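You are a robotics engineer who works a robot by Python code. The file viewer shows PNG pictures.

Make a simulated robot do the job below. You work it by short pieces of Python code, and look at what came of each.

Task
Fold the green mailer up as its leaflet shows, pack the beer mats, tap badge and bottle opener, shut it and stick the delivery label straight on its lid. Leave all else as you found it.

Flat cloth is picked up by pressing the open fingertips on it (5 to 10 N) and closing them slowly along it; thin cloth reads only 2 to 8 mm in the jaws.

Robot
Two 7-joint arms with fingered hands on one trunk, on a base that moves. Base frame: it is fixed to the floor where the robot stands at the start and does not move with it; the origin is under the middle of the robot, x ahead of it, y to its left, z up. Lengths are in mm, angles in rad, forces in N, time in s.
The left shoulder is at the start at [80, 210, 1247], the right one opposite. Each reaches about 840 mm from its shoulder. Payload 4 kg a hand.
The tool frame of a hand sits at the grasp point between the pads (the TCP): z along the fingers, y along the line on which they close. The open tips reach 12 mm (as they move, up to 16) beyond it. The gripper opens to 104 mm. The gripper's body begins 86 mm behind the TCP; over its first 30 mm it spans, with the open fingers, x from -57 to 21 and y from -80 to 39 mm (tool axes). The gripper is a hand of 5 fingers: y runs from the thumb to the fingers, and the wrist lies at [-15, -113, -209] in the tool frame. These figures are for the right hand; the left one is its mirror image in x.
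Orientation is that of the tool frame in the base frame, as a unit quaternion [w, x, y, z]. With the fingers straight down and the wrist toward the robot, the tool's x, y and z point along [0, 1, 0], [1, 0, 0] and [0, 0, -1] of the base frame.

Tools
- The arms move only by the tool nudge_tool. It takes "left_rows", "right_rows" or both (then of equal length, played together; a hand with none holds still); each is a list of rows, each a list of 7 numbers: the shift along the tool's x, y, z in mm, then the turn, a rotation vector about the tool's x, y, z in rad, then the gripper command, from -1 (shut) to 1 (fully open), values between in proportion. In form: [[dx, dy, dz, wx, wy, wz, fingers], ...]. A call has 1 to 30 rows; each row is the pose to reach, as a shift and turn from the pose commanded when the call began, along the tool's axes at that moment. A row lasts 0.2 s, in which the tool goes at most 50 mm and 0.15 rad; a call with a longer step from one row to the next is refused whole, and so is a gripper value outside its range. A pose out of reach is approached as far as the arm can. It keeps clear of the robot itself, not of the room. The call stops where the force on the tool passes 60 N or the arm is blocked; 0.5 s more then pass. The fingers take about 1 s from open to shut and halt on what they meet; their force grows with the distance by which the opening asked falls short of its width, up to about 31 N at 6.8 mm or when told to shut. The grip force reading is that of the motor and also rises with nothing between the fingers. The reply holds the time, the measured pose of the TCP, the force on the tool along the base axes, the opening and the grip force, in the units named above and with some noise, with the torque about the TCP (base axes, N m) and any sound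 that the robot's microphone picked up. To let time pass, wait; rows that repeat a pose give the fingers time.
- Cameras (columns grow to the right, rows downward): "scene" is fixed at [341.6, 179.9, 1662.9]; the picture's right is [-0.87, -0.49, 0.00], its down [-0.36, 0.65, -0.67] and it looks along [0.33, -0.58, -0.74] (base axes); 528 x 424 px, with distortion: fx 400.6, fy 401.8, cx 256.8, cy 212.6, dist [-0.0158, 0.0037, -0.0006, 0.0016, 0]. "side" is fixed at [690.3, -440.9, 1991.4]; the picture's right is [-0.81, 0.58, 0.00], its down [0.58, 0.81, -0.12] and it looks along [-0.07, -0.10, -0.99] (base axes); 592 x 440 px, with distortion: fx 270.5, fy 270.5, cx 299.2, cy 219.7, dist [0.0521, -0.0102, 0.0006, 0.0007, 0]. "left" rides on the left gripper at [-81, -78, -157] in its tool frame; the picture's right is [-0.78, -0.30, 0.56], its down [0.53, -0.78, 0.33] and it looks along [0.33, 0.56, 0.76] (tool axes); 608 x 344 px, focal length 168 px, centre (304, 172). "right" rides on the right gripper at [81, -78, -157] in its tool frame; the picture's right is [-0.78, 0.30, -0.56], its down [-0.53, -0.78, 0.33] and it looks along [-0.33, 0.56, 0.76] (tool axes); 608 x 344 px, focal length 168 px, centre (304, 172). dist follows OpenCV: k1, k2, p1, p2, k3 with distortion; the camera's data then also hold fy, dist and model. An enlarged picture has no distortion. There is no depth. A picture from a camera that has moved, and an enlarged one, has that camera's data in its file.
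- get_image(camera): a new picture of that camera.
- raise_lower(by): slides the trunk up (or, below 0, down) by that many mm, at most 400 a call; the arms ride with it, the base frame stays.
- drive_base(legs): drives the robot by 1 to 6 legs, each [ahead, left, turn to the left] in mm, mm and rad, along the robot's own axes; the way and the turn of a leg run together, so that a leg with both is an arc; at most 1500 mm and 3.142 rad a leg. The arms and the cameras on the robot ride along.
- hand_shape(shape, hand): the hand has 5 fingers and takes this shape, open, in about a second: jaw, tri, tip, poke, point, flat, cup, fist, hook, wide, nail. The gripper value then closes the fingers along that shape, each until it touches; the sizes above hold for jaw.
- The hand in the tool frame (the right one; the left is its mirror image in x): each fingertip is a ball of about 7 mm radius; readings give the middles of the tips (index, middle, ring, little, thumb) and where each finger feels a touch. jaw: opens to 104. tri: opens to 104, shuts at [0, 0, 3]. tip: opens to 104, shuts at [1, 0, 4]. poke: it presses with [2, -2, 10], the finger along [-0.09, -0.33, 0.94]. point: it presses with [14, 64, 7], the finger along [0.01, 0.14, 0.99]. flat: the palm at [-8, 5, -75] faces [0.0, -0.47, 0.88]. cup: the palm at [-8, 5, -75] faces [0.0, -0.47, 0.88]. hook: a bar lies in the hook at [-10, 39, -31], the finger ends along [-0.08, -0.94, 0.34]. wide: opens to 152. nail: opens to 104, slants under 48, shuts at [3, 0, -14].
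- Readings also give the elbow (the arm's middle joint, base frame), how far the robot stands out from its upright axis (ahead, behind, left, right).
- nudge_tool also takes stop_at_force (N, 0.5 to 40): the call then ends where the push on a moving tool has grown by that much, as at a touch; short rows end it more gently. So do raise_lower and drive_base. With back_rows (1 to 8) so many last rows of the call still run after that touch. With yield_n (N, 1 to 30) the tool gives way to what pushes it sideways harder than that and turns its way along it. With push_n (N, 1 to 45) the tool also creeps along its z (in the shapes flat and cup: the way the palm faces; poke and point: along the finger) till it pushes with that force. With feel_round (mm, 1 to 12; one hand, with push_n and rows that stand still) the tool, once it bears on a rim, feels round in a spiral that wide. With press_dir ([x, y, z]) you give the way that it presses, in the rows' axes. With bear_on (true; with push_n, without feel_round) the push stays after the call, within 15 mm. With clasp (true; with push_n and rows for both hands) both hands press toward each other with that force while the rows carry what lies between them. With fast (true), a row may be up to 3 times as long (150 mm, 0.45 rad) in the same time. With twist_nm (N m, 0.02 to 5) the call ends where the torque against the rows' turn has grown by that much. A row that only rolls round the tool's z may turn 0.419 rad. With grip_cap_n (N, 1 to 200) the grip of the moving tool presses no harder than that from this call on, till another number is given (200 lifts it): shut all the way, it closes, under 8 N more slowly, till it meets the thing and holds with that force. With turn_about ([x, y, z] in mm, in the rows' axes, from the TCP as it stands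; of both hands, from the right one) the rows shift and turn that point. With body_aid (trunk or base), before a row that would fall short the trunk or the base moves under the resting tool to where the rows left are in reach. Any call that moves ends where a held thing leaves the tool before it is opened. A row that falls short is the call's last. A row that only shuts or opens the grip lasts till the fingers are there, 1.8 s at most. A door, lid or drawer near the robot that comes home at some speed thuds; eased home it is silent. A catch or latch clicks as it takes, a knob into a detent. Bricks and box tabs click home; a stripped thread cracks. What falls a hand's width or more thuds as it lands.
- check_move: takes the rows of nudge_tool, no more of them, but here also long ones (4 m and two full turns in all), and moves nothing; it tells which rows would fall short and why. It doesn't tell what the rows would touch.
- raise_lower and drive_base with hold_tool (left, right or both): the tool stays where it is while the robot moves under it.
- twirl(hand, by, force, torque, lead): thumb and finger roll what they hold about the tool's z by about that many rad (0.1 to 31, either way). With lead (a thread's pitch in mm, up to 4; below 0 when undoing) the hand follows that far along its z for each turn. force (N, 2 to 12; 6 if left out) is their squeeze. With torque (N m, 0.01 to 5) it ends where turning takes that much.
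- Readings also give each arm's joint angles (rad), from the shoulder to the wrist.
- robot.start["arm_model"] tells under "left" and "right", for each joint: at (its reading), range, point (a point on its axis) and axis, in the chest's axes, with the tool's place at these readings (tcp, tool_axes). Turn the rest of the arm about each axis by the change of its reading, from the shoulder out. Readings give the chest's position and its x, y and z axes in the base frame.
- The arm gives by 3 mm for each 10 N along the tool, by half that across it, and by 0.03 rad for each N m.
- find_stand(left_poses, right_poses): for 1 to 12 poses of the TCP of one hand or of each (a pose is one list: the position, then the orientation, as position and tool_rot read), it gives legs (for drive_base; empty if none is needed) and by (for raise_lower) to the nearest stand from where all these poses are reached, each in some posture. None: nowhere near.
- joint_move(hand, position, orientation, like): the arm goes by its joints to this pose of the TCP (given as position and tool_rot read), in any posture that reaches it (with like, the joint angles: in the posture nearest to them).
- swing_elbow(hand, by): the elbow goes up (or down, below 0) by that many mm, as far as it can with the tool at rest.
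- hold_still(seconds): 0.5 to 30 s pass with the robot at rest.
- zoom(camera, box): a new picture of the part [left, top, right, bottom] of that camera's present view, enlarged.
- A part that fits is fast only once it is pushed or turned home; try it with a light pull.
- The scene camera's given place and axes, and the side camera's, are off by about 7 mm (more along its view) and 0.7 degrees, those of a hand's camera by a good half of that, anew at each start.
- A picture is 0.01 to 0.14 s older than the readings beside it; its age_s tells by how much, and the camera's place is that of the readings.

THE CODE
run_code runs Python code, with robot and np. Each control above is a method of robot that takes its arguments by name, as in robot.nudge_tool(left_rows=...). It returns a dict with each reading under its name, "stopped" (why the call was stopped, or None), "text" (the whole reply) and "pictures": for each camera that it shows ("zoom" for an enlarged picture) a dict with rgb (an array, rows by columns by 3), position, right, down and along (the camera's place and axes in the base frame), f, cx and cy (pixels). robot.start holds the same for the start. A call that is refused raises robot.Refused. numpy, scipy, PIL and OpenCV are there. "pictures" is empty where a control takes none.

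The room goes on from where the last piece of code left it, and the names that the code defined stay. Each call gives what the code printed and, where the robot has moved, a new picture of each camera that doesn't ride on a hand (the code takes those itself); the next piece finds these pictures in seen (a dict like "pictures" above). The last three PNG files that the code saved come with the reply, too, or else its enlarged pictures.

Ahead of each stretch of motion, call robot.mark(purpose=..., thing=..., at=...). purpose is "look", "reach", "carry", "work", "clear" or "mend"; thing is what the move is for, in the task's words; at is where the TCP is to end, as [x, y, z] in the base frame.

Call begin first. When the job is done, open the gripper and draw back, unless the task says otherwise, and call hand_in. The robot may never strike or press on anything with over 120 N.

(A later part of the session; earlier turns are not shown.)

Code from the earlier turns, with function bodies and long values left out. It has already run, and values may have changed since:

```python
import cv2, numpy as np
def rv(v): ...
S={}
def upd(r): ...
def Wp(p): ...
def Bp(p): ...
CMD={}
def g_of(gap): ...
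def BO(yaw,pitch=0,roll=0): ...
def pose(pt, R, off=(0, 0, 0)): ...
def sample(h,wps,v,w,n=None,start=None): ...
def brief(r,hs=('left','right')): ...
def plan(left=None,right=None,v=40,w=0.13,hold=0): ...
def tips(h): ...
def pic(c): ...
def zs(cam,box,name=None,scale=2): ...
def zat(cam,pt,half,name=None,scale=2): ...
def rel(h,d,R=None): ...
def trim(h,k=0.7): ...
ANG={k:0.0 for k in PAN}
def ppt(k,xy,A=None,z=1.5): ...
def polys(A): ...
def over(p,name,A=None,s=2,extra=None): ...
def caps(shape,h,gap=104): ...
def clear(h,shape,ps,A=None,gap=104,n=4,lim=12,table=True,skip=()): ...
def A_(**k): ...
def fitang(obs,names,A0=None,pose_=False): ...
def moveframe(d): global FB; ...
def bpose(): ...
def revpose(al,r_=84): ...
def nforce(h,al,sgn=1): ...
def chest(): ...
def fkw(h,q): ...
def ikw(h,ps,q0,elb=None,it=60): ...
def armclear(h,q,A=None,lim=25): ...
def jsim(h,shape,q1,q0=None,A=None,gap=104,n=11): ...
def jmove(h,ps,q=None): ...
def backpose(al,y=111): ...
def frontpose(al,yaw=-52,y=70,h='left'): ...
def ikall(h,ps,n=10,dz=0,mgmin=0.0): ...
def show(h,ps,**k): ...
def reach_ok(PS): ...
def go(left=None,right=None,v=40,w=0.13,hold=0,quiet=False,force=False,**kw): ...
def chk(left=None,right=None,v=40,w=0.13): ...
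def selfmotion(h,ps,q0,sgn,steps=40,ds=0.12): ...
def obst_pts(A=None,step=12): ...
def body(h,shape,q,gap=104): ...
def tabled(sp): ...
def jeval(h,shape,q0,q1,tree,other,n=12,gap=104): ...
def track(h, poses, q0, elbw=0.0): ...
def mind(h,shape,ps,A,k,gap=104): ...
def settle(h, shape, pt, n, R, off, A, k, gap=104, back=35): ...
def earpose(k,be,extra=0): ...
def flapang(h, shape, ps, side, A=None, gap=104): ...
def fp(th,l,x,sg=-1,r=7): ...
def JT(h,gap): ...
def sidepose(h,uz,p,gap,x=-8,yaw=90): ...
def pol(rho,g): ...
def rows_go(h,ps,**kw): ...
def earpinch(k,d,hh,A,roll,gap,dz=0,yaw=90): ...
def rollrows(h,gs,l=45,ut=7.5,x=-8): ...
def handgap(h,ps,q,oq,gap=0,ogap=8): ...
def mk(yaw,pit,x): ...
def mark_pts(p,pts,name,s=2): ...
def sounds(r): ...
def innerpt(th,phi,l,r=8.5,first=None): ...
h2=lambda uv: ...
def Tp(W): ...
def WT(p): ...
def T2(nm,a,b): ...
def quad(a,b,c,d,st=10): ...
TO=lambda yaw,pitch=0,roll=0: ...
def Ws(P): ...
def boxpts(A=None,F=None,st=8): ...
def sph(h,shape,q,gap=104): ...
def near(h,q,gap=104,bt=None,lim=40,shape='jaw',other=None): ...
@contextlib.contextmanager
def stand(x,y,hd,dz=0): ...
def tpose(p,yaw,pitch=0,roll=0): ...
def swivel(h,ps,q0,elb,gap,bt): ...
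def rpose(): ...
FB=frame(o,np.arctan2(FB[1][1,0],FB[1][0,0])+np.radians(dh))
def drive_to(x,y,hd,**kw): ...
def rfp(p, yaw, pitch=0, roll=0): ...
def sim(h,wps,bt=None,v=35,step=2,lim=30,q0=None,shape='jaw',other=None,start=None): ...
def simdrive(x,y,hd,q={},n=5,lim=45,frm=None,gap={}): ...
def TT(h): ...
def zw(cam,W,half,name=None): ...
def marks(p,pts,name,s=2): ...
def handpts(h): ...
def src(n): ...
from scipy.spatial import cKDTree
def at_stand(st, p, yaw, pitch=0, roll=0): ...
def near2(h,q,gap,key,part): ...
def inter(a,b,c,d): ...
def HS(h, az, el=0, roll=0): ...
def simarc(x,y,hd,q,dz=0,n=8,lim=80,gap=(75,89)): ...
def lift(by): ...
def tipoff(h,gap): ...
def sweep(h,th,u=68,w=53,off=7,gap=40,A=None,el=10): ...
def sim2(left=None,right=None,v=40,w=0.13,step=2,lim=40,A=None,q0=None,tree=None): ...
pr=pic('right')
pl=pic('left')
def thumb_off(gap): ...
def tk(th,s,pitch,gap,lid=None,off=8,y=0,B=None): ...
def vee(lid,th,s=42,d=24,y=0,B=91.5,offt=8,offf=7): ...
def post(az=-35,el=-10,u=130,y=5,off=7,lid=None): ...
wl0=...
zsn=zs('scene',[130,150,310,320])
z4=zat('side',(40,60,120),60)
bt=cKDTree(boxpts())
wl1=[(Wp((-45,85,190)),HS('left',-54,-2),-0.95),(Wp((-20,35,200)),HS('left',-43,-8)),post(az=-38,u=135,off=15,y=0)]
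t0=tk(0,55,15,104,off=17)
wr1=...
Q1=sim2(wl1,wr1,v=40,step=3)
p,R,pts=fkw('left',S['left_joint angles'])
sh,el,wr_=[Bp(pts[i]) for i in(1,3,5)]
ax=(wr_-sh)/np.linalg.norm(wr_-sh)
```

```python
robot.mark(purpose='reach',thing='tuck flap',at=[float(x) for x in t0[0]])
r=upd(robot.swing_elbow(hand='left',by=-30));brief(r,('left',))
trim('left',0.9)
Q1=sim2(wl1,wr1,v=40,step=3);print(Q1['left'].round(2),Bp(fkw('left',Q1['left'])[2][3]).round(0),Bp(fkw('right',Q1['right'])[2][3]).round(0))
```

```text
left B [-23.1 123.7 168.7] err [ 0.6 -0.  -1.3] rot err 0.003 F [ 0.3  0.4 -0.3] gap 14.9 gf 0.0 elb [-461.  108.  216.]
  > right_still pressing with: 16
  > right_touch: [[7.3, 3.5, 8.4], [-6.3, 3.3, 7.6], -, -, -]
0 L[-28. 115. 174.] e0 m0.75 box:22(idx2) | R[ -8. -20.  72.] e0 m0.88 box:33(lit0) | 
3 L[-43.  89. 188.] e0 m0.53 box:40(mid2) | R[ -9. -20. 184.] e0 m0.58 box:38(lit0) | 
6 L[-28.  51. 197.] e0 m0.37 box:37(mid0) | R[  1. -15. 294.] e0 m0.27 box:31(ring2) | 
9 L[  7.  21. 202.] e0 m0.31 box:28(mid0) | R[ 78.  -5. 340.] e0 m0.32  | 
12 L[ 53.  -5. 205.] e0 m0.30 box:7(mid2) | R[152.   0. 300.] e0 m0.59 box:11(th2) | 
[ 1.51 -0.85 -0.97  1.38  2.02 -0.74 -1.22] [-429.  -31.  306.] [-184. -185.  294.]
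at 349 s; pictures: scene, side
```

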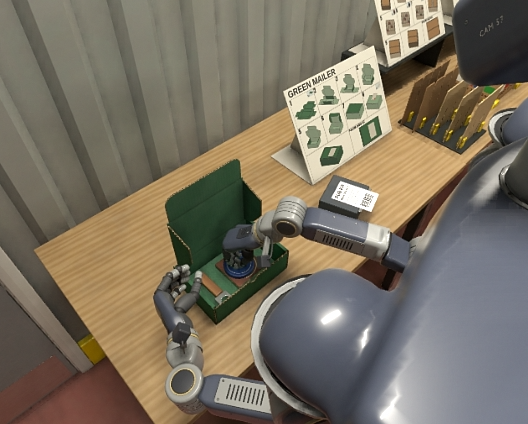

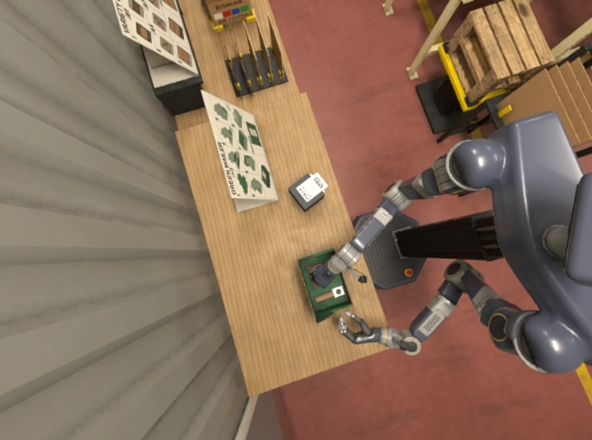

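```python
r=go(left=wl1,right=wr1,v=36)
trim('left',0.9);trim('right',0.9)
zsn=zs('scene',[130,110,330,320]);over(zsn,'a_box.png')
pr=pic('right');over(pr,'a_right.png');pl=pic('left');over(pl,'a_left.png')
print(tips('left').round(0),tips('right').round(0),np.round(S['left_joint angles'],2),np.round(S['right_joint angles'],2))
```

```text
Traceback (most recent call last):
  File "code197", line 2, in <module>
    r=go(left=wl1,right=wr1,v=36)
  File "code62", line 9, in go
    if not ok and not force: raise RuntimeError('not run: '+t)
                             ^^^^^^^^^^^^^^^^^^^^^^^^^^^^^^^^^
RuntimeError: not run: left hand would fall short: row 3, 4, 5, 6, 7, 8, 9, 10, 11, 12, 13, 14 (row 3: the arm would meet the robot's body; short by 11.0 mm and 0.052 rad; another posture of the arm reaches the last pose; with body_aid the robot looks for a place from which the rows are in reach)
left fingertips at the last pose, as now bent (base frame): [[739.0, -300.0, 992.0], [740.0, -303.0, 976.0], [740.0, -302.0, 959.0], [737.0, -293.0, 941.0], [714.0, -317.0, 986.0]]
right fingertips at the last pose, as now bent (base frame): [[827.0, -325.0, 1073.0], [823.0, -342.0, 1074.0], [820.0, -359.0, 1077.0], [815.0, -372.0, 1089.0], [818.0, -328.0, 1072.0]]
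at 349 s; pictures: scene, side
```

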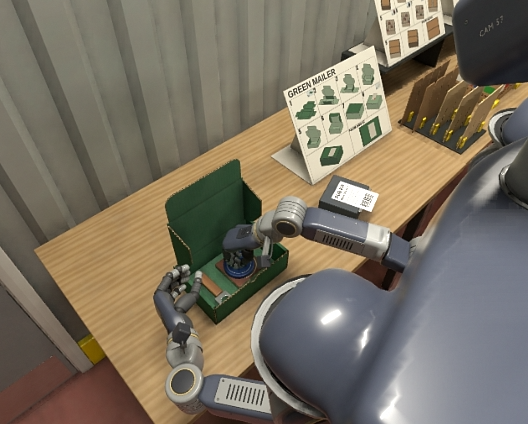

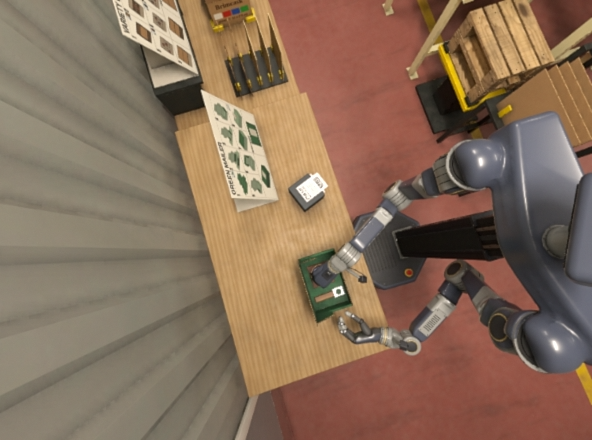

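```python
for az,yy in[(-55,-10),(-50,-5),(-60,-10)]:
  for el in (-8,0):
    wl1=[(Wp((-25,85,190)),HS('left',-64,0),-0.95),(Wp((-5,35,200)),HS('left',(az-64)/2,el)),post(az=az,el=el,u=135,off=15,y=yy)]
    ok,t=reach_ok(plan(wl1,wr1,36,.13));print(az,el,ok,t[:120].replace('\n',' '),'|',clear('left','jaw',post(az=az,el=el,u=135,y=yy),A_(tuck=90),gap=2,lim=40))
```

```text
-55 -8 True every row is in reach left fingertips at the last pose, as now bent (base frame): [[737.0, -312.0, 992.0], [737.0, -314. | lid:-1(mid2) tuck:7(idx2) wL:20(palm)
-55 0 True every row is in reach left fingertips at the last pose, as now bent (base frame): [[737.0, -312.0, 992.0], [736.0, -312. | tuck:-4(palm) lid:0(mid2) wL:17(palm)
-50 -8 True every row is in reach left fingertips at the last pose, as now bent (base frame): [[738.0, -306.0, 992.0], [738.0, -309. | lid:-2(mid2) tuck:7(idx2) wL:18(palm)
-50 0 False left hand would fall short: row 6, 7, 8, 9, 10, 11, 12, 13, 14 (row 6: the arm would meet the robot's body; short by 12. | tuck:-4(palm) lid:0(mid2) wL:15(palm)
-60 -8 True every row is in reach left fingertips at the last pose, as now bent (base frame): [[737.0, -312.0, 992.0], [737.0, -315. | lid:-1(ring2) tuck:7(idx2) wL:16(palm)
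-60 0 True every row is in reach left fingertips at the last pose, as now bent (base frame): [[737.0, -312.0, 992.0], [736.0, -312. | tuck:-4(palm) lid:0(mid2) wL:14(palm)
at 349 s; pictures: scene, side
```

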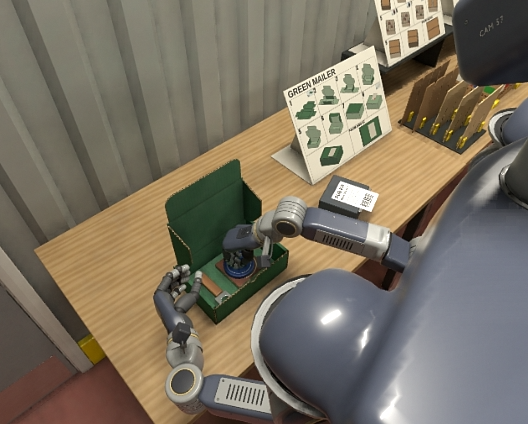

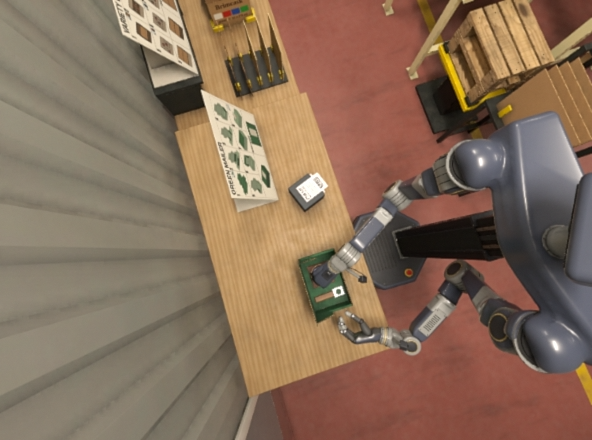

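```python
wl1=[(Wp((-27,80,190)),HS('left',-64,0),-0.95),(Wp((-8,25,200)),HS('left',-59,-8)),post(az=-55,el=-8,u=135,off=14,y=-10)]
Q1=sim2(wl1,wr1,v=36,step=1)
r=go(left=wl1,right=wr1,v=36)
trim('left',0.9);trim('right',0.9)
zsn=zs('scene',[130,110,330,320]);over(zsn,'a_box.png')
pr=pic('right');over(pr,'a_right.png');pl=pic('left');over(pl,'a_left.png')
print(tips('left').round(0),tips('right').round(0),np.round(S['left_joint angles'],2),np.round(S['right_joint angles'],2))
```

```text
0 L[-24. 112. 174.] e0 m0.79 box:17(idx2) | R[ -8. -20.  70.] e0 m0.89 box:33(lit0) | 
1 L[-25. 101. 180.] e0 m0.76 box:18(mid2) | R[-10. -20. 104.] e0 m0.77 box:35(lit0) | 
2 L[-26.  89. 185.] e0 m0.73 box:23(ring2) | R[-10. -20. 138.] e0 m0.69 box:36(lit0) | 
3 L[-26.  78. 190.] e0 m0.70 box:24(mid1) | R[ -9. -20. 173.] e0 m0.60 box:37(lit0) | 
4 L[-22.  66. 193.] e0 m0.67 box:18(mid0) | R[ -9. -20. 207.] e0 m0.51 box:38(lit0) | 
5 L[-18.  54. 195.] e0 m0.65 box:16(mid0) | R[ -8. -20. 242.] e0 m0.42 box:40(lit0) | 
6 L[-14.  42. 197.] e0 m0.63 box:17(mid0) | R[ -3. -17. 276.] e0 m0.32 box:37(ring1) | 
7 L[-10.  30. 199.] e0 m0.61 box:18(mid0) | R[  5. -13. 309.] e0 m0.22 box:31(ring2) | 
8 L[ -2.  21. 201.] e0 m0.60 box:14(mid0) | R[ 18.  -9. 336.] e0 m0.18  | 
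9 L[  9.  15. 201.] e0 m0.61 box:7(palm) | R[ 52.  -7. 338.] e0 m0.25  | 
10 L[ 20.   8. 202.] e0 m0.61 box:4(palm) | R[ 86.  -4. 340.] e0 m0.33  | 
11 L[ 31.   1. 203.] e0 m0.58 box:7(palm) | R[121.  -2. 343.] e0 m0.42 box:25(th2) | 
12 L[ 42.  -5. 204.] e0 m0.52 box:14(palm) | R[146.   0. 333.] e0 m0.50 box:17(th2) | 
13 L[ 53. -12. 205.] e0 m0.46 box:7(mid2) | R[152.   0. 300.] e0 m0.59 box:11(th2) | 
Traceback (most recent call last):
  File "code199", line 4, in <module>
    r=go(left=wl1,right=wr1,v=36)
  File "code62", line 9, in go
    if not ok and not force: raise RuntimeError('not run: '+t)
                             ^^^^^^^^^^^^^^^^^^^^^^^^^^^^^^^^^
RuntimeError: not run: left hand would fall short: row 6, 7, 8, 9 (row 6: the arm would meet the robot's body; short by 13.0 mm and 0.035 rad; another posture of the arm reaches the last pose; with body_aid the robot looks for a place from which the rows are in reach)
left fingertips at the last pose, as now bent (base frame): [[738.0, -312.0, 992.0], [738.0, -314.0, 976.0], [738.0, -313.0, 959.0], [737.0, -303.0, 942.0], [709.0, -321.0, 986.0]]
right fingertips at the last pose, as now bent (base frame): [[827.0, -325.0, 1073.0], [823.0, -342.0, 1074.0], [820.0, -359.0, 1077.0], [815.0, -372.0, 1089.0], [818.0, -328.0, 1072.0]]
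at 349 s; pictures: scene, side
```

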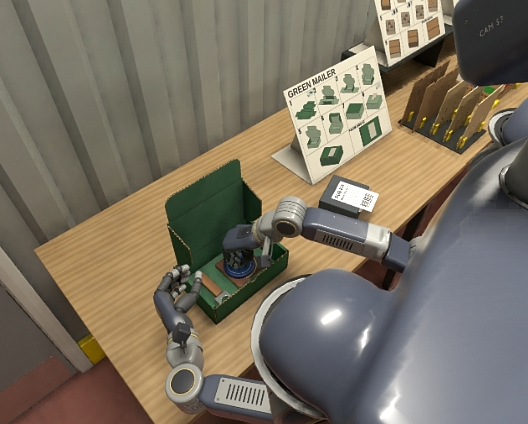

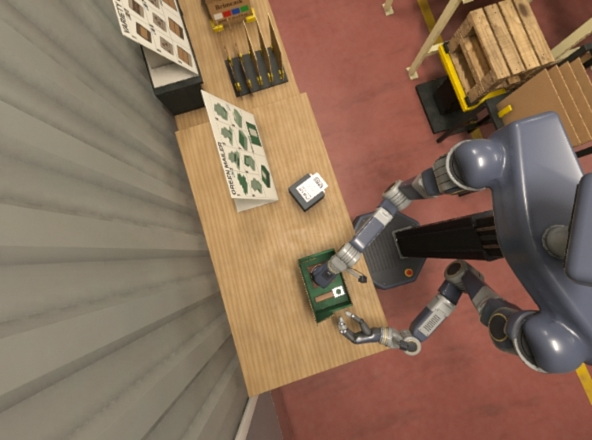

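```python
q0=np.array(S['left_joint angles'])
pA=(Wp((-42,70,192)),HS('left',-48,-6))
for eh in[(-420,260,210),(-380,320,240)]:
    q1,e,m=ikw('left',pA,q0,eh);print(eh,q1.round(2),round(e,1),round(m,2),Bp(fkw('left',q1)[2][3]).round(0))
    for f in np.linspace(0,1,7):
        q=q0+(q1-q0)*f;p,R,pts=fkw('left',q);print('  ',Bp(p).round(0),'elb',Bp(pts[3]).round(0),near('left',q,10,bt,60,other=sph('right','jaw',S['right_joint angles'],3)[0]))
    sv_=dict(CMD);CMD['left']=pA
    tr=track('left',sample('left',[(Wp((-10,30,200)),HS('left',-42,-8)),post(az=-38,u=135,off=7,y=0)],30,.13),q1);print([t[3].round(0).tolist() for t in tr]);CMD.update(sv_)
```

```text
(-420, 260, 210) [ 0.21 -0.5  -0.27  1.69  2.81 -0.45 -1.33] 0.1 0.05 [-551.  176.  241.]
   [-25. 125. 172.] elb [-464.  108.  218.] box:25(idx2)
   [-22. 107. 201.] elb [-480.  112.  221.] box:13(mid2)
   [-23.  96. 222.] elb [-496.  119.  225.] box:10(ring2)
   [-25.  90. 232.] elb [-512.  129.  229.] box:16(ring2)
   [-28.  86. 230.] elb [-527.  142.  233.] box:20(ring2)
   [-33.  80. 216.] elb [-540.  158.  237.] box:28(ring2) other:53(th0)
   [-42.  70. 192.] elb [-551.  176.  241.] other:42(th0) box:43(ring2)
[[-539.0, 122.0, 244.0], [-522.0, 76.0, 254.0], [-498.0, 51.0, 256.0], [-473.0, 29.0, 261.0], [-447.0, 10.0, 268.0]]
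(-380, 320, 240) [ 0.21 -0.5  -0.27  1.69  2.81 -0.45 -1.33] 0.2 0.05 [-551.  176.  241.]
   [-25. 125. 172.] elb [-464.  108.  218.] box:25(idx2)
   [-22. 107. 201.] elb [-480.  112.  221.] box:13(mid2)
   [-23.  96. 222.] elb [-496.  119.  225.] box:10(ring2)
   [-25.  90. 232.] elb [-512.  129.  229.] box:16(ring2)
   [-28.  86. 230.] elb [-527.  142.  233.] box:20(ring2)
   [-33.  80. 216.] elb [-540.  158.  237.] box:28(ring2) other:53(th0)
   [-42.  70. 192.] elb [-551.  176.  241.] other:42(th0) box:43(ring2)
[[-539.0, 122.0, 244.0], [-522.0, 76.0, 254.0], [-498.0, 51.0, 256.0], [-473.0, 29.0, 261.0], [-447.0, 10.0, 268.0]]
at 349 s; pictures: none, as the robot has not moved
```

```python
rp=rpose();print(rp)
wl1=[(Wp((-42,80,190)),HS('left',-56,-2),-0.95),(Wp((-20,30,200)),HS('left',-45,-8)),post(az=-40,el=-8,u=135,off=14,y=-3)]
with stand(rp[0]-90,rp[1]+3,rp[2]):
    qa={h:track(h,[CMD[h]]*3,S[h+'_joint angles'])[-1][0] for h in CMD}
    Q1=sim2(wl1,wr1,v=36,step=2,q0=qa)
    print([(t[3]+[90,0,0]).round(0).tolist() for t in track('left',sample('left',wl1,36,.13),qa['left'])])
```

```text
[-272.76 -352.35   -1.84]
0 L[-28. 113. 174.] e0 m1.04 box:21(idx2) | R[ -8. -20.  70.] e0 m0.98 box:33(lit0) | 
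2 L[-37.  93. 184.] e0 m0.99 box:31(mid2) | R[-10. -20. 138.] e0 m0.79 box:36(lit0) | 
4 L[-38.  71. 192.] e0 m0.91  | R[ -9. -20. 207.] e0 m0.65 box:38(lit0) | 
6 L[-27.  47. 197.] e0 m0.65 box:36(mid0) | R[ -3. -17. 276.] e0 m0.50 box:37(ring1) | 
8 L[-12.  26. 201.] e0 m0.42 box:37(mid0) | R[ 18.  -9. 336.] e0 m0.39  | 
10 L[ 14.  13. 202.] e0 m0.25 box:25(mid0) | R[ 86.  -4. 340.] e0 m0.57  | 
12 L[ 40.  -1. 204.] e0 m0.11 box:20(mid2) | R[146.   0. 333.] e0 m0.76 box:17(th2) | 
13 L[ 53.  -7. 205.] e0 m0.04 box:7(mid2) | R[152.   0. 300.] e0 m0.84 box:11(th2) | 
[[-439.0, 169.0, 200.0], [-458.0, 143.0, 208.0], [-450.0, 86.0, 224.0], [-427.0, 38.0, 246.0], [-397.0, 20.0, 256.0], [-367.0, 8.0, 267.0]]
at 349 s; pictures: none, as the robot has not moved
```

```python
for back in (50,70,90):
  for az in(-45,-50,-55):
    wl1=[(Wp((-42,75,190)),HS('left',-60,-2),-0.95),(Wp((-22,15,200)),HS('left',az-3,-8)),(Wp((15,-8,203)),HS('left',az,-8)),post(az=az,el=-8,u=135,off=14,y=-10)]
    with stand(rp[0]-back,rp[1]+3,rp[2]):
        qa=track('left',[CMD['left']]*3,S['left_joint angles'])[-1][0]
        sm=sample('left',wl1,30,.13);tr=track('left',sm,qa)
        cl=[(bt.query(sph('left','jaw',t[0],2)[0][:,:3])[0]-sph('left','jaw',t[0],2)[0][:,3]).min() for t in tr[:-2]]
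        print(back,az,'margin',round(min(t[2] for t in tr),2),'elbow x min',round(min(t[3][0] for t in tr)+back),'clear',round(min(cl)),tr[-1][0].round(2))
```

```text
50 -45 margin 0.21 elbow x min -477 clear 29 [ 1.66 -0.69 -1.26  1.29  1.96 -0.58 -1.06]
50 -50 margin 0.21 elbow x min -476 clear 28 [ 1.66 -0.58 -1.35  1.3   1.91 -0.55 -0.9 ]
50 -55 margin 0.18 elbow x min -475 clear 25 [ 1.69 -0.47 -1.46  1.3   1.87 -0.55 -0.74]
70 -45 margin 0.12 elbow x min -466 clear 29 [ 1.75 -0.64 -1.4   1.22  2.04 -0.53 -1.1 ]
70 -50 margin 0.1 elbow x min -464 clear 28 [ 1.77 -0.54 -1.5   1.23  1.98 -0.51 -0.93]
70 -55 margin 0.03 elbow x min -464 clear 25 [ 1.83 -0.47 -1.6   1.23  1.88 -0.54 -0.75]
90 -45 margin 0.02 elbow x min -452 clear 29 [ 1.85 -0.62 -1.53  1.15  2.1  -0.5  -1.14]
90 -50 margin 0.01 elbow x min -450 clear 28 [ 1.86 -0.56 -1.57  1.19  1.96 -0.49 -0.93]
90 -55 margin 0.01 elbow x min -450 clear 25 [ 1.86 -0.54 -1.57  1.23  1.79 -0.52 -0.73]
at 349 s; pictures: none, as the robot has not moved
```

```python
print(q0.round(2))
for pA in[(Wp((-40,45,195)),HS('left',-30,-6)),(Wp((-45,70,195)),HS('left',-35,-4)),(Wp((-50,60,200)),HS('left',-20,-6))]:
    q1,e,m=ikw('left',pA,np.array([-0.5,0.2,-0.2,1.6,1.6,0.8,0.1]),(-400,240,200));print(q1.round(2),round(e,1),round(m,2))
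    for f in np.linspace(0,1,7):
        q=q0+(q1-q0)*f;p,R,pts=fkw('left',q);print('  ',Bp(p).round(0),'elb',Bp(pts[3]).round(0),near('left',q,10,bt,60,other=sph('right','jaw',S['right_joint angles'],3)[0]))
    sv_=dict(CMD);CMD['left']=pA
    tr=track('left',sample('left',[post(az=-28,el=-8,u=135,off=7,y=5)],30,.13),q1);print([(t[3].round(0).tolist(),round(t[2],2)) for t in tr]);CMD.update(sv_)
```

```text
[ 1.   -0.33 -0.4   1.68  1.46 -1.07 -0.25]
[-1.15 -0.3   0.18  1.61  1.41  1.15  0.38] 0.0 0.72
   [-25. 125. 172.] elb [-464.  108.  218.] box:25(idx2)
   [ -5. 105. 145.] elb [-489.  138.  218.] box:-2(idx2)
   [  5.  89. 127.] elb [-503.  174.  217.] box:-3(idx2) other:56(th2)
   [  8.  77. 122.] elb [-504.  213.  216.] box:0(idx1) other:42(th2)
   [  3.  65. 134.] elb [-492.  248.  216.] box:6(idx1) other:32(th2)
   [-12.  54. 160.] elb [-469.  278.  215.] box:29(idx0) other:29(flange)
   [-40.  45. 195.] elb [-437.  297.  215.] other:2(th0) box:58(palm)
[([-430.0, 273.0, 206.0], np.float64(0.74)), ([-421.0, 247.0, 200.0], np.float64(0.76)), ([-410.0, 220.0, 196.0], np.float64(0.79)), ([-397.0, 193.0, 195.0], np.float64(0.83))]
[-1.01 -0.43  0.16  1.71  1.36  0.96  0.44] 0.1 0.72
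   [-25. 125. 172.] elb [-464.  108.  218.] box:25(idx2)
   [-12. 103. 147.] elb [-493.  132.  220.] box:4(idx2)
   [ -9.  87. 128.] elb [-514.  166.  222.] box:3(lit2) other:58(th2)
   [-12.  79. 121.] elb [-523.  206.  224.] box:-1(lit2) other:50(th2)
   [-18.  75. 130.] elb [-518.  248.  227.] box:8(lit1) other:49(th2)
   [-28.  73. 156.] elb [-500.  288.  229.] box:31(lit1) other:49(th0)
   [-45.  70. 195.] elb [-469.  321.  231.] other:26(th0) box:46(mid2)
[([-456.0, 297.0, 218.0], np.float64(0.82)), ([-442.0, 272.0, 208.0], np.float64(0.87)), ([-428.0, 247.0, 201.0], np.float64(0.88)), ([-412.0, 221.0, 196.0], np.float64(0.9)), ([-396.0, 195.0, 195.0], np.float64(0.92))]
[-1.23 -0.24  0.18  1.59  1.49  1.39  0.3 ] 0.0 0.61
   [-25. 125. 172.] elb [-464.  108.  218.] box:25(idx2)
   [  1. 110. 146.] elb [-488.  141.  217.] box:1(idx2)
   [ 16.  97. 131.] elb [-499.  178.  215.] box:-4(mid2)
   [ 21.  86. 130.] elb [-496.  216.  213.] box:-5(idx1) other:51(th2)
   [ 13.  76. 144.] elb [-480.  249.  212.] box:-3(idx1) other:43(th2)
   [-10.  66. 170.] elb [-455.  272.  210.] other:20(flange) box:24(ring2)
   [-50.  60. 200.] elb [-425.  285.  209.] other:-1(th0) box:56(mid2)
[([-422.0, 269.0, 204.0], np.float64(0.66)), ([-418.0, 251.0, 200.0], np.float64(0.68)), ([-413.0, 233.0, 197.0], np.float64(0.71)), ([-406.0, 213.0, 196.0], np.float64(0.75)), ([-398.0, 193.0, 195.0], np.float64(0.79))]
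at 349 s; pictures: none, as the robot has not moved
```

```python
best=[]
for x in(-80,-110):
 for y in(100,150):
  for z in(215,260):
   for az in(-20,-35):
    pA=(Wp((x,y,z)),HS('left',az,-4))
    for eh in[(-420,260,200)]:
        q1,e,m=ikw('left',pA,np.array([-0.5,0.2,-0.2,1.6,1.6,0.8,0.1]),eh)
        cl=[];zz=[];ey=[]
        for f in np.linspace(0.12,1,8):
            q=q0+(q1-q0)*f;sp=sph('left','jaw',q,10)[0];cl.append((bt.query(sp[:,:3])[0]-sp[:,3]).min());zz.append(Bp(fkw('left',q)[0])[2]);ey.append(Bp(fkw('left',q)[2][3]))
        print(x,y,z,az,'e',round(e),'m',round(m,2),'clear',round(min(cl)),'zmin',round(min(zz)),q1.round(1),ey[3].round(0),ey[-1].round(0))
```

```text
-80 100 215 -20 e 0 m 0.62 clear -6 zmin 143 [-1.1 -0.4  0.   1.8  1.5  1.4  0.3] [-521.  211.  224.] [-456.  326.  230.]
-80 100 215 -35 e 0 m 0.55 clear 7 zmin 129 [-1.  -0.6  0.1  1.9  1.3  1.   0.5] [-545.  202.  236.] [-497.  354.  259.]
-80 100 260 -20 e 0 m 0.63 clear -5 zmin 166 [-1.1 -0.4  0.   1.9  1.5  1.4  0.1] [-523.  211.  225.] [-458.  328.  232.]
-80 100 260 -35 e 0 m 0.52 clear 10 zmin 160 [-0.9 -0.6  0.1  2.   1.4  0.9  0.3] [-549.  201.  239.] [-503.  358.  265.]
-80 150 215 -20 e 0 m 0.58 clear 1 zmin 134 [-1.  -0.6  0.1  1.8  1.5  1.3  0.4] [-541.  205.  234.] [-488.  350.  253.]
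-80 150 215 -35 e 0 m 0.44 clear -4 zmin 113 [-0.8 -0.7  0.2  1.9  1.2  0.8  0.7] [-559.  186.  245.] [-542.  349.  281.]
-80 150 260 -20 e 0 m 0.56 clear 0 zmin 163 [-1.  -0.6  0.1  2.   1.5  1.2  0.2] [-544.  204.  236.] [-493.  354.  258.]
-80 150 260 -35 e 0 m 0.4 clear 15 zmin 147 [-0.7 -0.8  0.2  2.   1.3  0.7  0.5] [-564.  183.  249.] [-553.  349.  290.]
-110 100 215 -20 e 0 m 0.49 clear -1 zmin 142 [-1.2 -0.5 -0.   1.8  1.5  1.5  0.3] [-526.  216.  227.] [-451.  341.  236.]
-110 100 215 -35 e 0 m 0.49 clear 6 zmin 127 [-1.1 -0.7  0.   1.9  1.4  1.1  0.5] [-553.  211.  241.] [-487.  377.  271.]
-110 100 260 -20 e 0 m 0.5 clear -3 zmin 165 [-1.2 -0.5 -0.   2.   1.5  1.5  0.1] [-528.  216.  228.] [-452.  345.  239.]
-110 100 260 -35 e 0 m 0.45 clear 11 zmin 158 [-1.1 -0.7  0.   2.   1.4  1.1  0.3] [-558.  211.  244.] [-492.  384.  279.]
-110 150 215 -20 e 0 m 0.52 clear 5 zmin 131 [-1.1 -0.6  0.   1.9  1.5  1.4  0.4] [-548.  212.  238.] [-479.  371.  264.]
-110 150 215 -35 e 0 m 0.35 clear -6 zmin 110 [-0.9 -0.8  0.1  1.9  1.2  1.   0.7] [-570.  196.  253.] [-534.  380.  300.]
-110 150 260 -20 e 0 m 0.49 clear 5 zmin 160 [-1.1 -0.7  0.   2.   1.5  1.4  0.3] [-552.  212.  241.] [-483.  378.  271.]
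-110 150 260 -35 e 0 m 0.3 clear 15 zmin 143 [-0.9 -0.9  0.1  2.1  1.3  0.9  0.5] [-577.  193.  258.] [-546.  384.  313.]
at 349 s; pictures: none, as the robot has not moved
```

```python
def post2(az=-72,el=-8,u=135,y=-5,off=7,gap=104,lid=None):
    A=A_(lid=ANG['lid'] if lid is None else lid)
    return pose(ppt('lid',(152+u,y),A,z=3+off),HS('left',az,el),(-6,gap/2+7,3))+(g_of(gap),)
for az in(-66,-72,-78):
    pp=post2(az,off=13)
    wl1=[(Wp((-32,85,190)),HS('left',az,-2),g_of(8)),(Wp((-30,5,203)),HS('left',az,-8),g_of(25)),pp]
    ok,t=reach_ok(plan(wl1,wr1,36,.13));print(az,Bp(pp[0]).round(0),ok,t[:120].replace('\n',' '),'|',clear('left','jaw',post2(az),A_(tuck=90),gap=104,lim=40))
    if az==-72: Q1=sim2(wl1,wr1,v=36,step=1)
```

```text
-66 [  7. -27. 205.] False left hand would fall short: row 5, 6, 7, 8, 9, 10 (row 5: the arm would meet the robot's body; short by 12.0 mm and 0.01 | lid:-2(ring2) tuck:6(idx2) wL:31(palm)
-72 [  5. -21. 205.] True every row is in reach left fingertips at the last pose, as now bent (base frame): [[690.0, -311.0, 993.0], [689.0, -313. | lid:-1(ring2) tuck:6(idx2) wL:24(palm)
0 L[-26. 109. 177.] e0 m0.82 box:18(idx2) | R[ -8. -20.  70.] e0 m0.89 box:33(lit0) | 
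1 L[-30.  95. 185.] e0 m0.82 box:22(ring2) | R[-10. -20. 104.] e0 m0.77 box:35(lit0) | 
2 L[-32.  80. 191.] e0 m0.81 box:23(mid1) | R[-10. -20. 138.] e0 m0.69 box:36(lit0) | 
3 L[-31.  62. 194.] e0 m0.78 box:18(mid0) | R[ -9. -20. 173.] e0 m0.60 box:37(lit0) | 
4 L[-31.  44. 197.] e0 m0.76 box:20(mid0) | R[ -9. -20. 207.] e0 m0.51 box:38(lit0) | 
5 L[-31.  27. 199.] e0 m0.74 box:23(mid0) | R[ -8. -20. 242.] e0 m0.42 box:40(lit0) | 
6 L[-30.   9. 202.] e0 m0.72 box:26(palm) | R[ -3. -17. 276.] e0 m0.32 box:37(ring1) | 
7 L[-26.   2. 203.] e0 m0.72 box:25(palm) | R[  5. -13. 309.] e0 m0.22 box:31(ring2) | 
8 L[-21.  -2. 204.] e0 m0.74 box:22(palm) | R[ 18.  -9. 336.] e0 m0.18  | 
9 L[-16.  -6. 204.] e0 m0.75 box:21(palm) | R[ 52.  -7. 338.] e0 m0.25  | 
10 L[-10. -10. 204.] e0 m0.77 box:21(palm) | R[ 86.  -4. 340.] e0 m0.33  | 
11 L[ -5. -13. 205.] e0 m0.78 box:22(palm) | R[121.  -2. 343.] e0 m0.42 box:25(th2) | 
12 L[ -0. -17. 205.] e0 m0.80 box:17(ring2) | R[146.   0. 333.] e0 m0.50 box:17(th2) | 
13 L[  5. -21. 205.] e0 m0.79 box:7(ring2) | R[152.   0. 300.] e0 m0.59 box:11(th2) | 
-78 [  4. -15. 205.] True every row is in reach left fingertips at the last pose, as now bent (base frame): [[690.0, -306.0, 993.0], [689.0, -308. | lid:-2(ring1) tuck:6(idx2) wL:15(palm)
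at 349 s; pictures: scene, side
```

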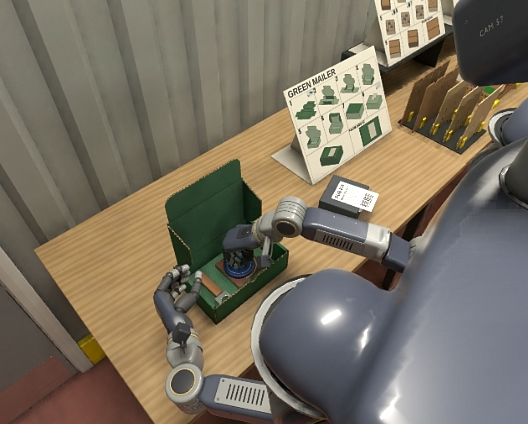

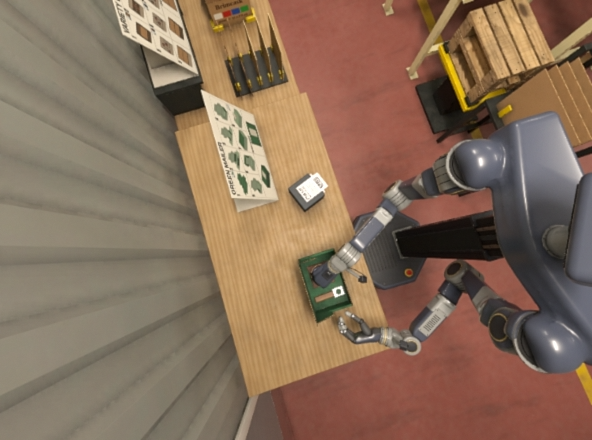

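```python
def post2(az=-73,el=-8,u=135,y=-5,off=7,gap=104,lid=None,roll=0):
    A=A_(lid=ANG['lid'] if lid is None else lid)
    return pose(ppt('lid',(152+u,y),A,z=3+off),HS('left',az,el,roll),(-6,gap/2+7,3))+(g_of(gap),)
for ro in(-5,5): print(ro,clear('left','jaw',post2(roll=ro),A_(tuck=88),gap=104,lim=40))
RO=-5 if 'lid:0(idx' in clear('left','jaw',post2(roll=-5),gap=104) or 'lid:-1(idx' in clear('left','jaw',post2(roll=-5),gap=104) else 5
print(RO)
pp=post2(off=12,roll=RO)
wl1=[(Wp((-32,85,190)),HS('left',-73,-2),g_of(8)),(Wp((-30,5,203)),HS('left',-74,-8),g_of(25)),pp]
print(reach_ok(plan(wl1,wr1,36,.13))[1][:100])
```

```text
-5 lid:-4(ring2) tuck:7(idx2) wL:22(palm)
5 lid:0(idx2) tuck:7(idx2) wL:22(palm)
5
every row is in reach
left fingertips at the last pose, as now bent (base frame): [[691.0, -310.0, 9
at 349 s; pictures: scene, side
```

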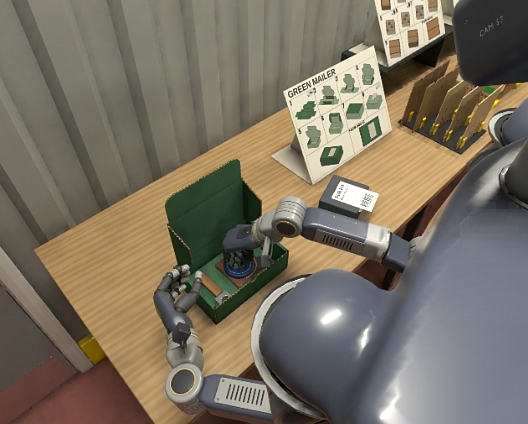

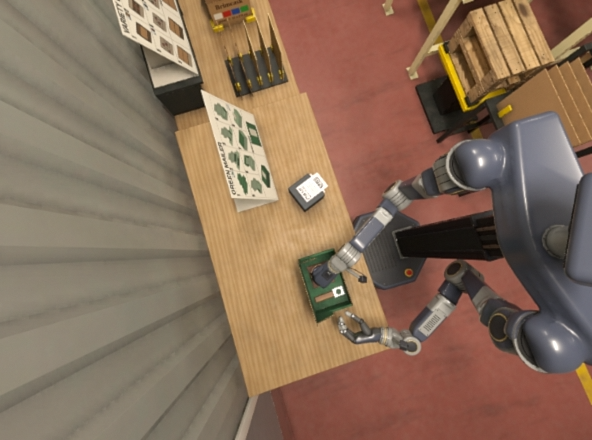

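```python
r=go(left=wl1,right=wr1,v=36)
trim('left',0.9);trim('right',0.9)
zsn=zs('scene',[130,110,330,320]);over(zsn,'a_box.png')
pr=pic('right');over(pr,'a_right.png');pl=pic('left');over(pl,'a_left.png')
print(tips('left').round(0),tips('right').round(0),np.round(S['left_joint angles'],2),np.round(S['right_joint angles'],2))
```

```text
left B [  5.5 -18.1 207.5] err [ 0.2  1.5 -3. ] rot err 0.005 F [-0.4  0.1  0. ] gap 95.4 gf 0.2 elb [-468.  126.  213.]
right B [148.1   0.  295.3] err [-3.6  0.  -4.2] rot err 0.007 F [-0.  -0.2  0.6] gap 97.8 gf 0.0 elb [-182. -189.  290.]
  > left joints allow a turn about the tool's z of: [0.698, -3.491]
  > right joints allow a turn about the tool's z of: [1.571, -2.269]
[[ 63.  -4. 209.]
 [ 63.  -7. 193.]
 [ 61.  -7. 175.]
 [ 53.   9. 158.]
 [-50. -35. 213.]] [[203.   7. 306.]
 [207. -11. 306.]
 [206. -28. 310.]
 [197. -42. 326.]
 [ 91.  -0. 278.]] [ 0.97 -0.31 -0.87  1.57  1.66 -0.73 -0.22] [-0.22  0.88 -0.49  1.38 -0.14 -1.43  0.63]
at 354 s; pictures: scene, side, a_box.png, a_right.png, a_left.png
```

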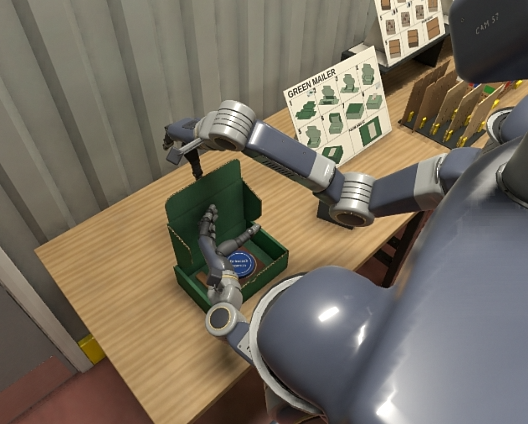

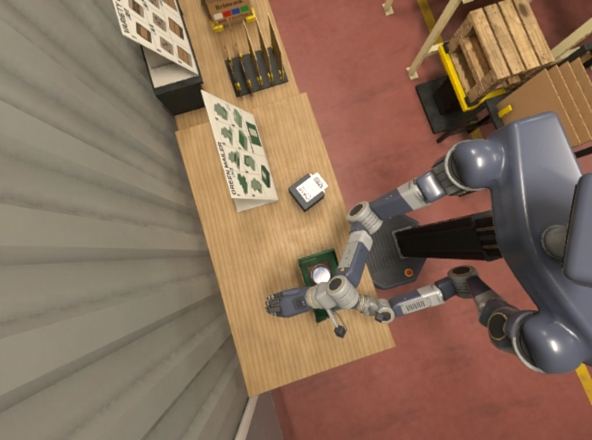

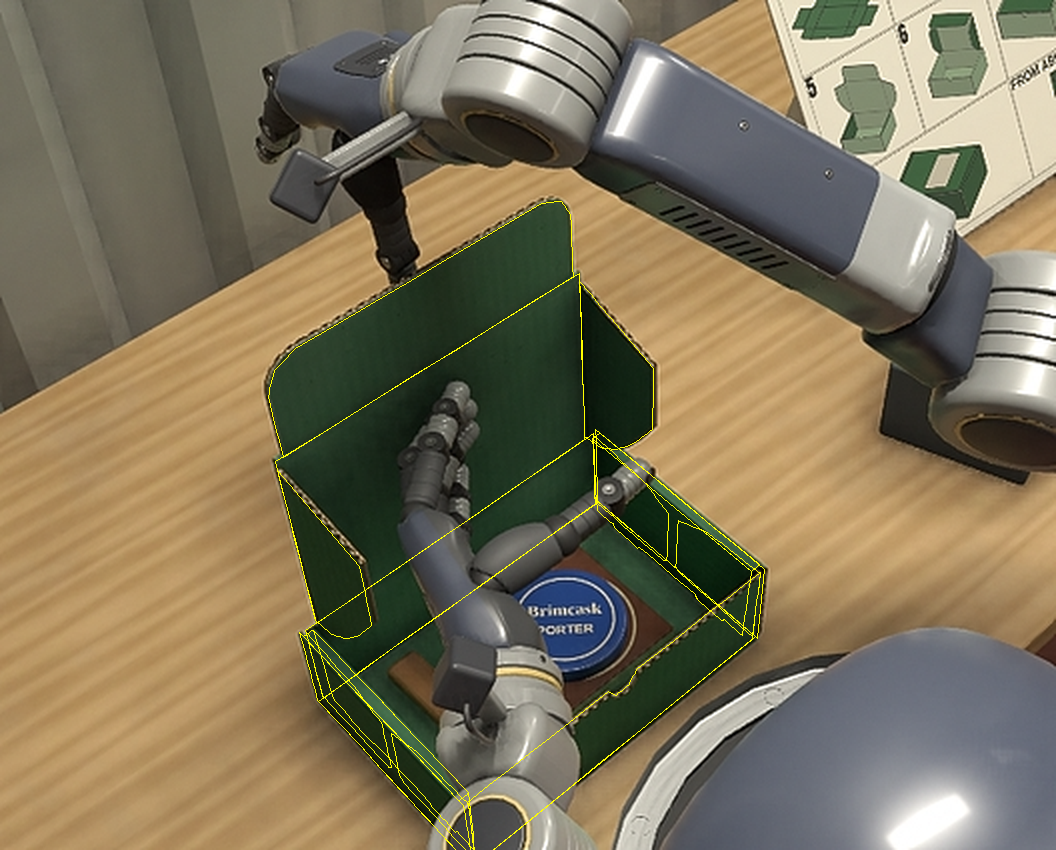

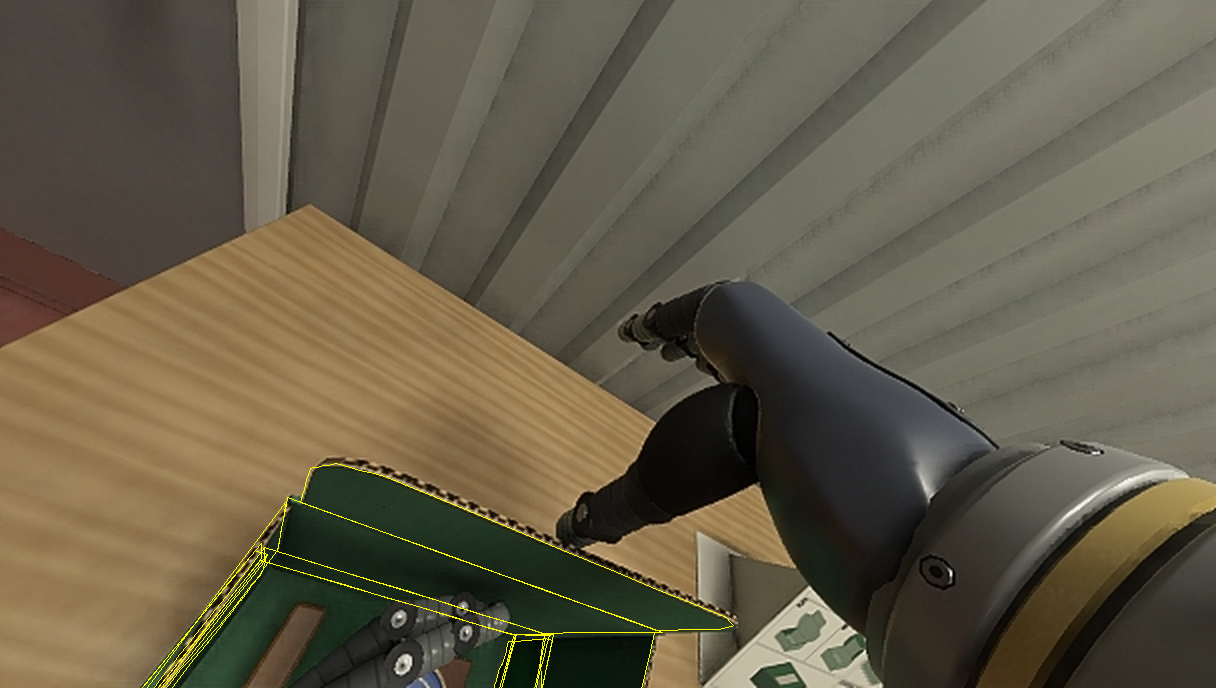

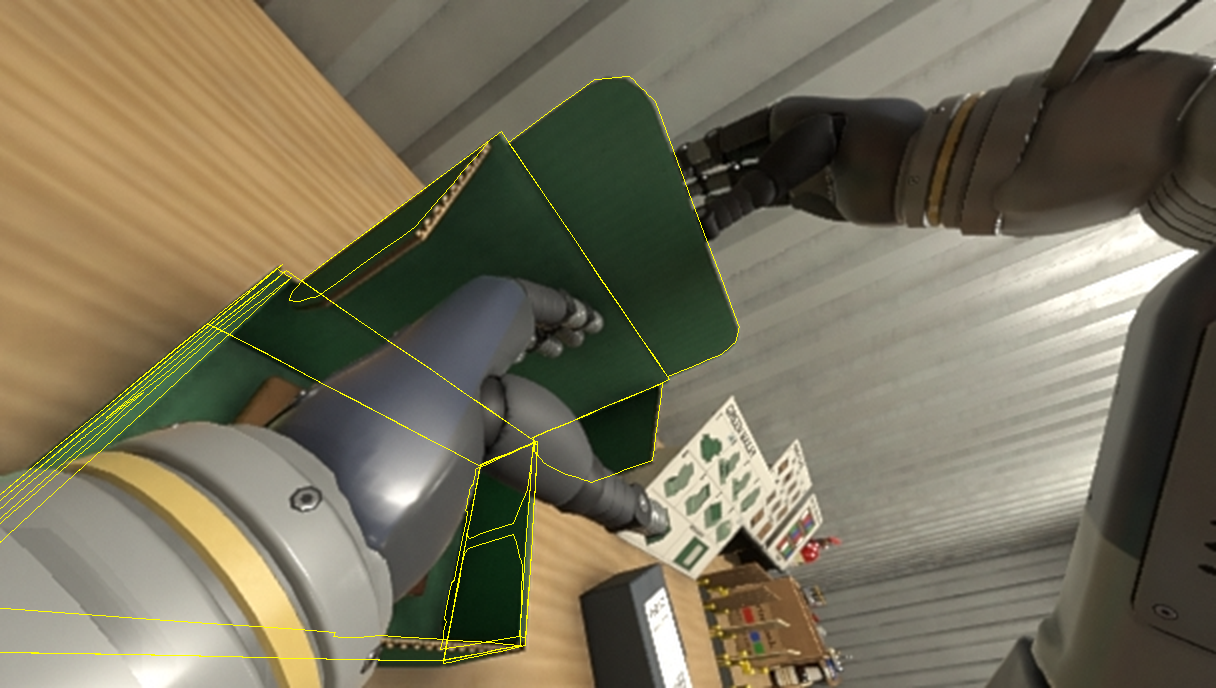

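```python
robot.mark(purpose='work',thing='tuck flap',at=[float(x) for x in tk(88,48,2,70)[0]])
r=go(left=[post2(off=6,roll=5,u=136)],right=[tk(0,55,15,104)],v=10,quiet=True)
r=go(right=[tk(15,55,14,104),tk(30,54,12,104),tk(46,53,10,98)],v=12,stop_at_force=9)
print(FB[1].T@S['left_force'],S.get('left_touch'))
A2=A_(tuck=46)
zsn=zs('scene',[130,110,330,320]);over(zsn,'a_box.png',A2)
pl=pic('left');over(pl,'a_left.png',A2)
print(tips('left').round(0),tips('right').round(0))
```

```text
right B [101.3   1.5 280.5] err [ 1.2  1.5 -2.1] rot err 0.007 F [ 5.7 -0.8  2.3] gap 94.6 gf 0.0 elb [-198. -192.  277.]
  > left_touch: [[-9.5, 64.2, 7.6], -, -, -, -]
  > right_touch: [-, -, -, -, [3.4, -62.1, 8.5]]
  > right joints allow a turn about the tool's z of: [1.92, -2.618]
[-6.01  0.07 -2.1 ] [[-9.5, 64.2, 7.6], None, None, None, None]
[[ 65.  -7. 212.]
 [ 68. -10. 196.]
 [ 65. -10. 179.]
 [ 56.   6. 162.]
 [-47. -38. 218.]] [[157.   8. 287.]
 [158.  -9. 286.]
 [157. -26. 289.]
 [150. -40. 305.]
 [ 49.   2. 268.]]
at 358 s; pictures: scene, side, a_box.png, a_left.png
```

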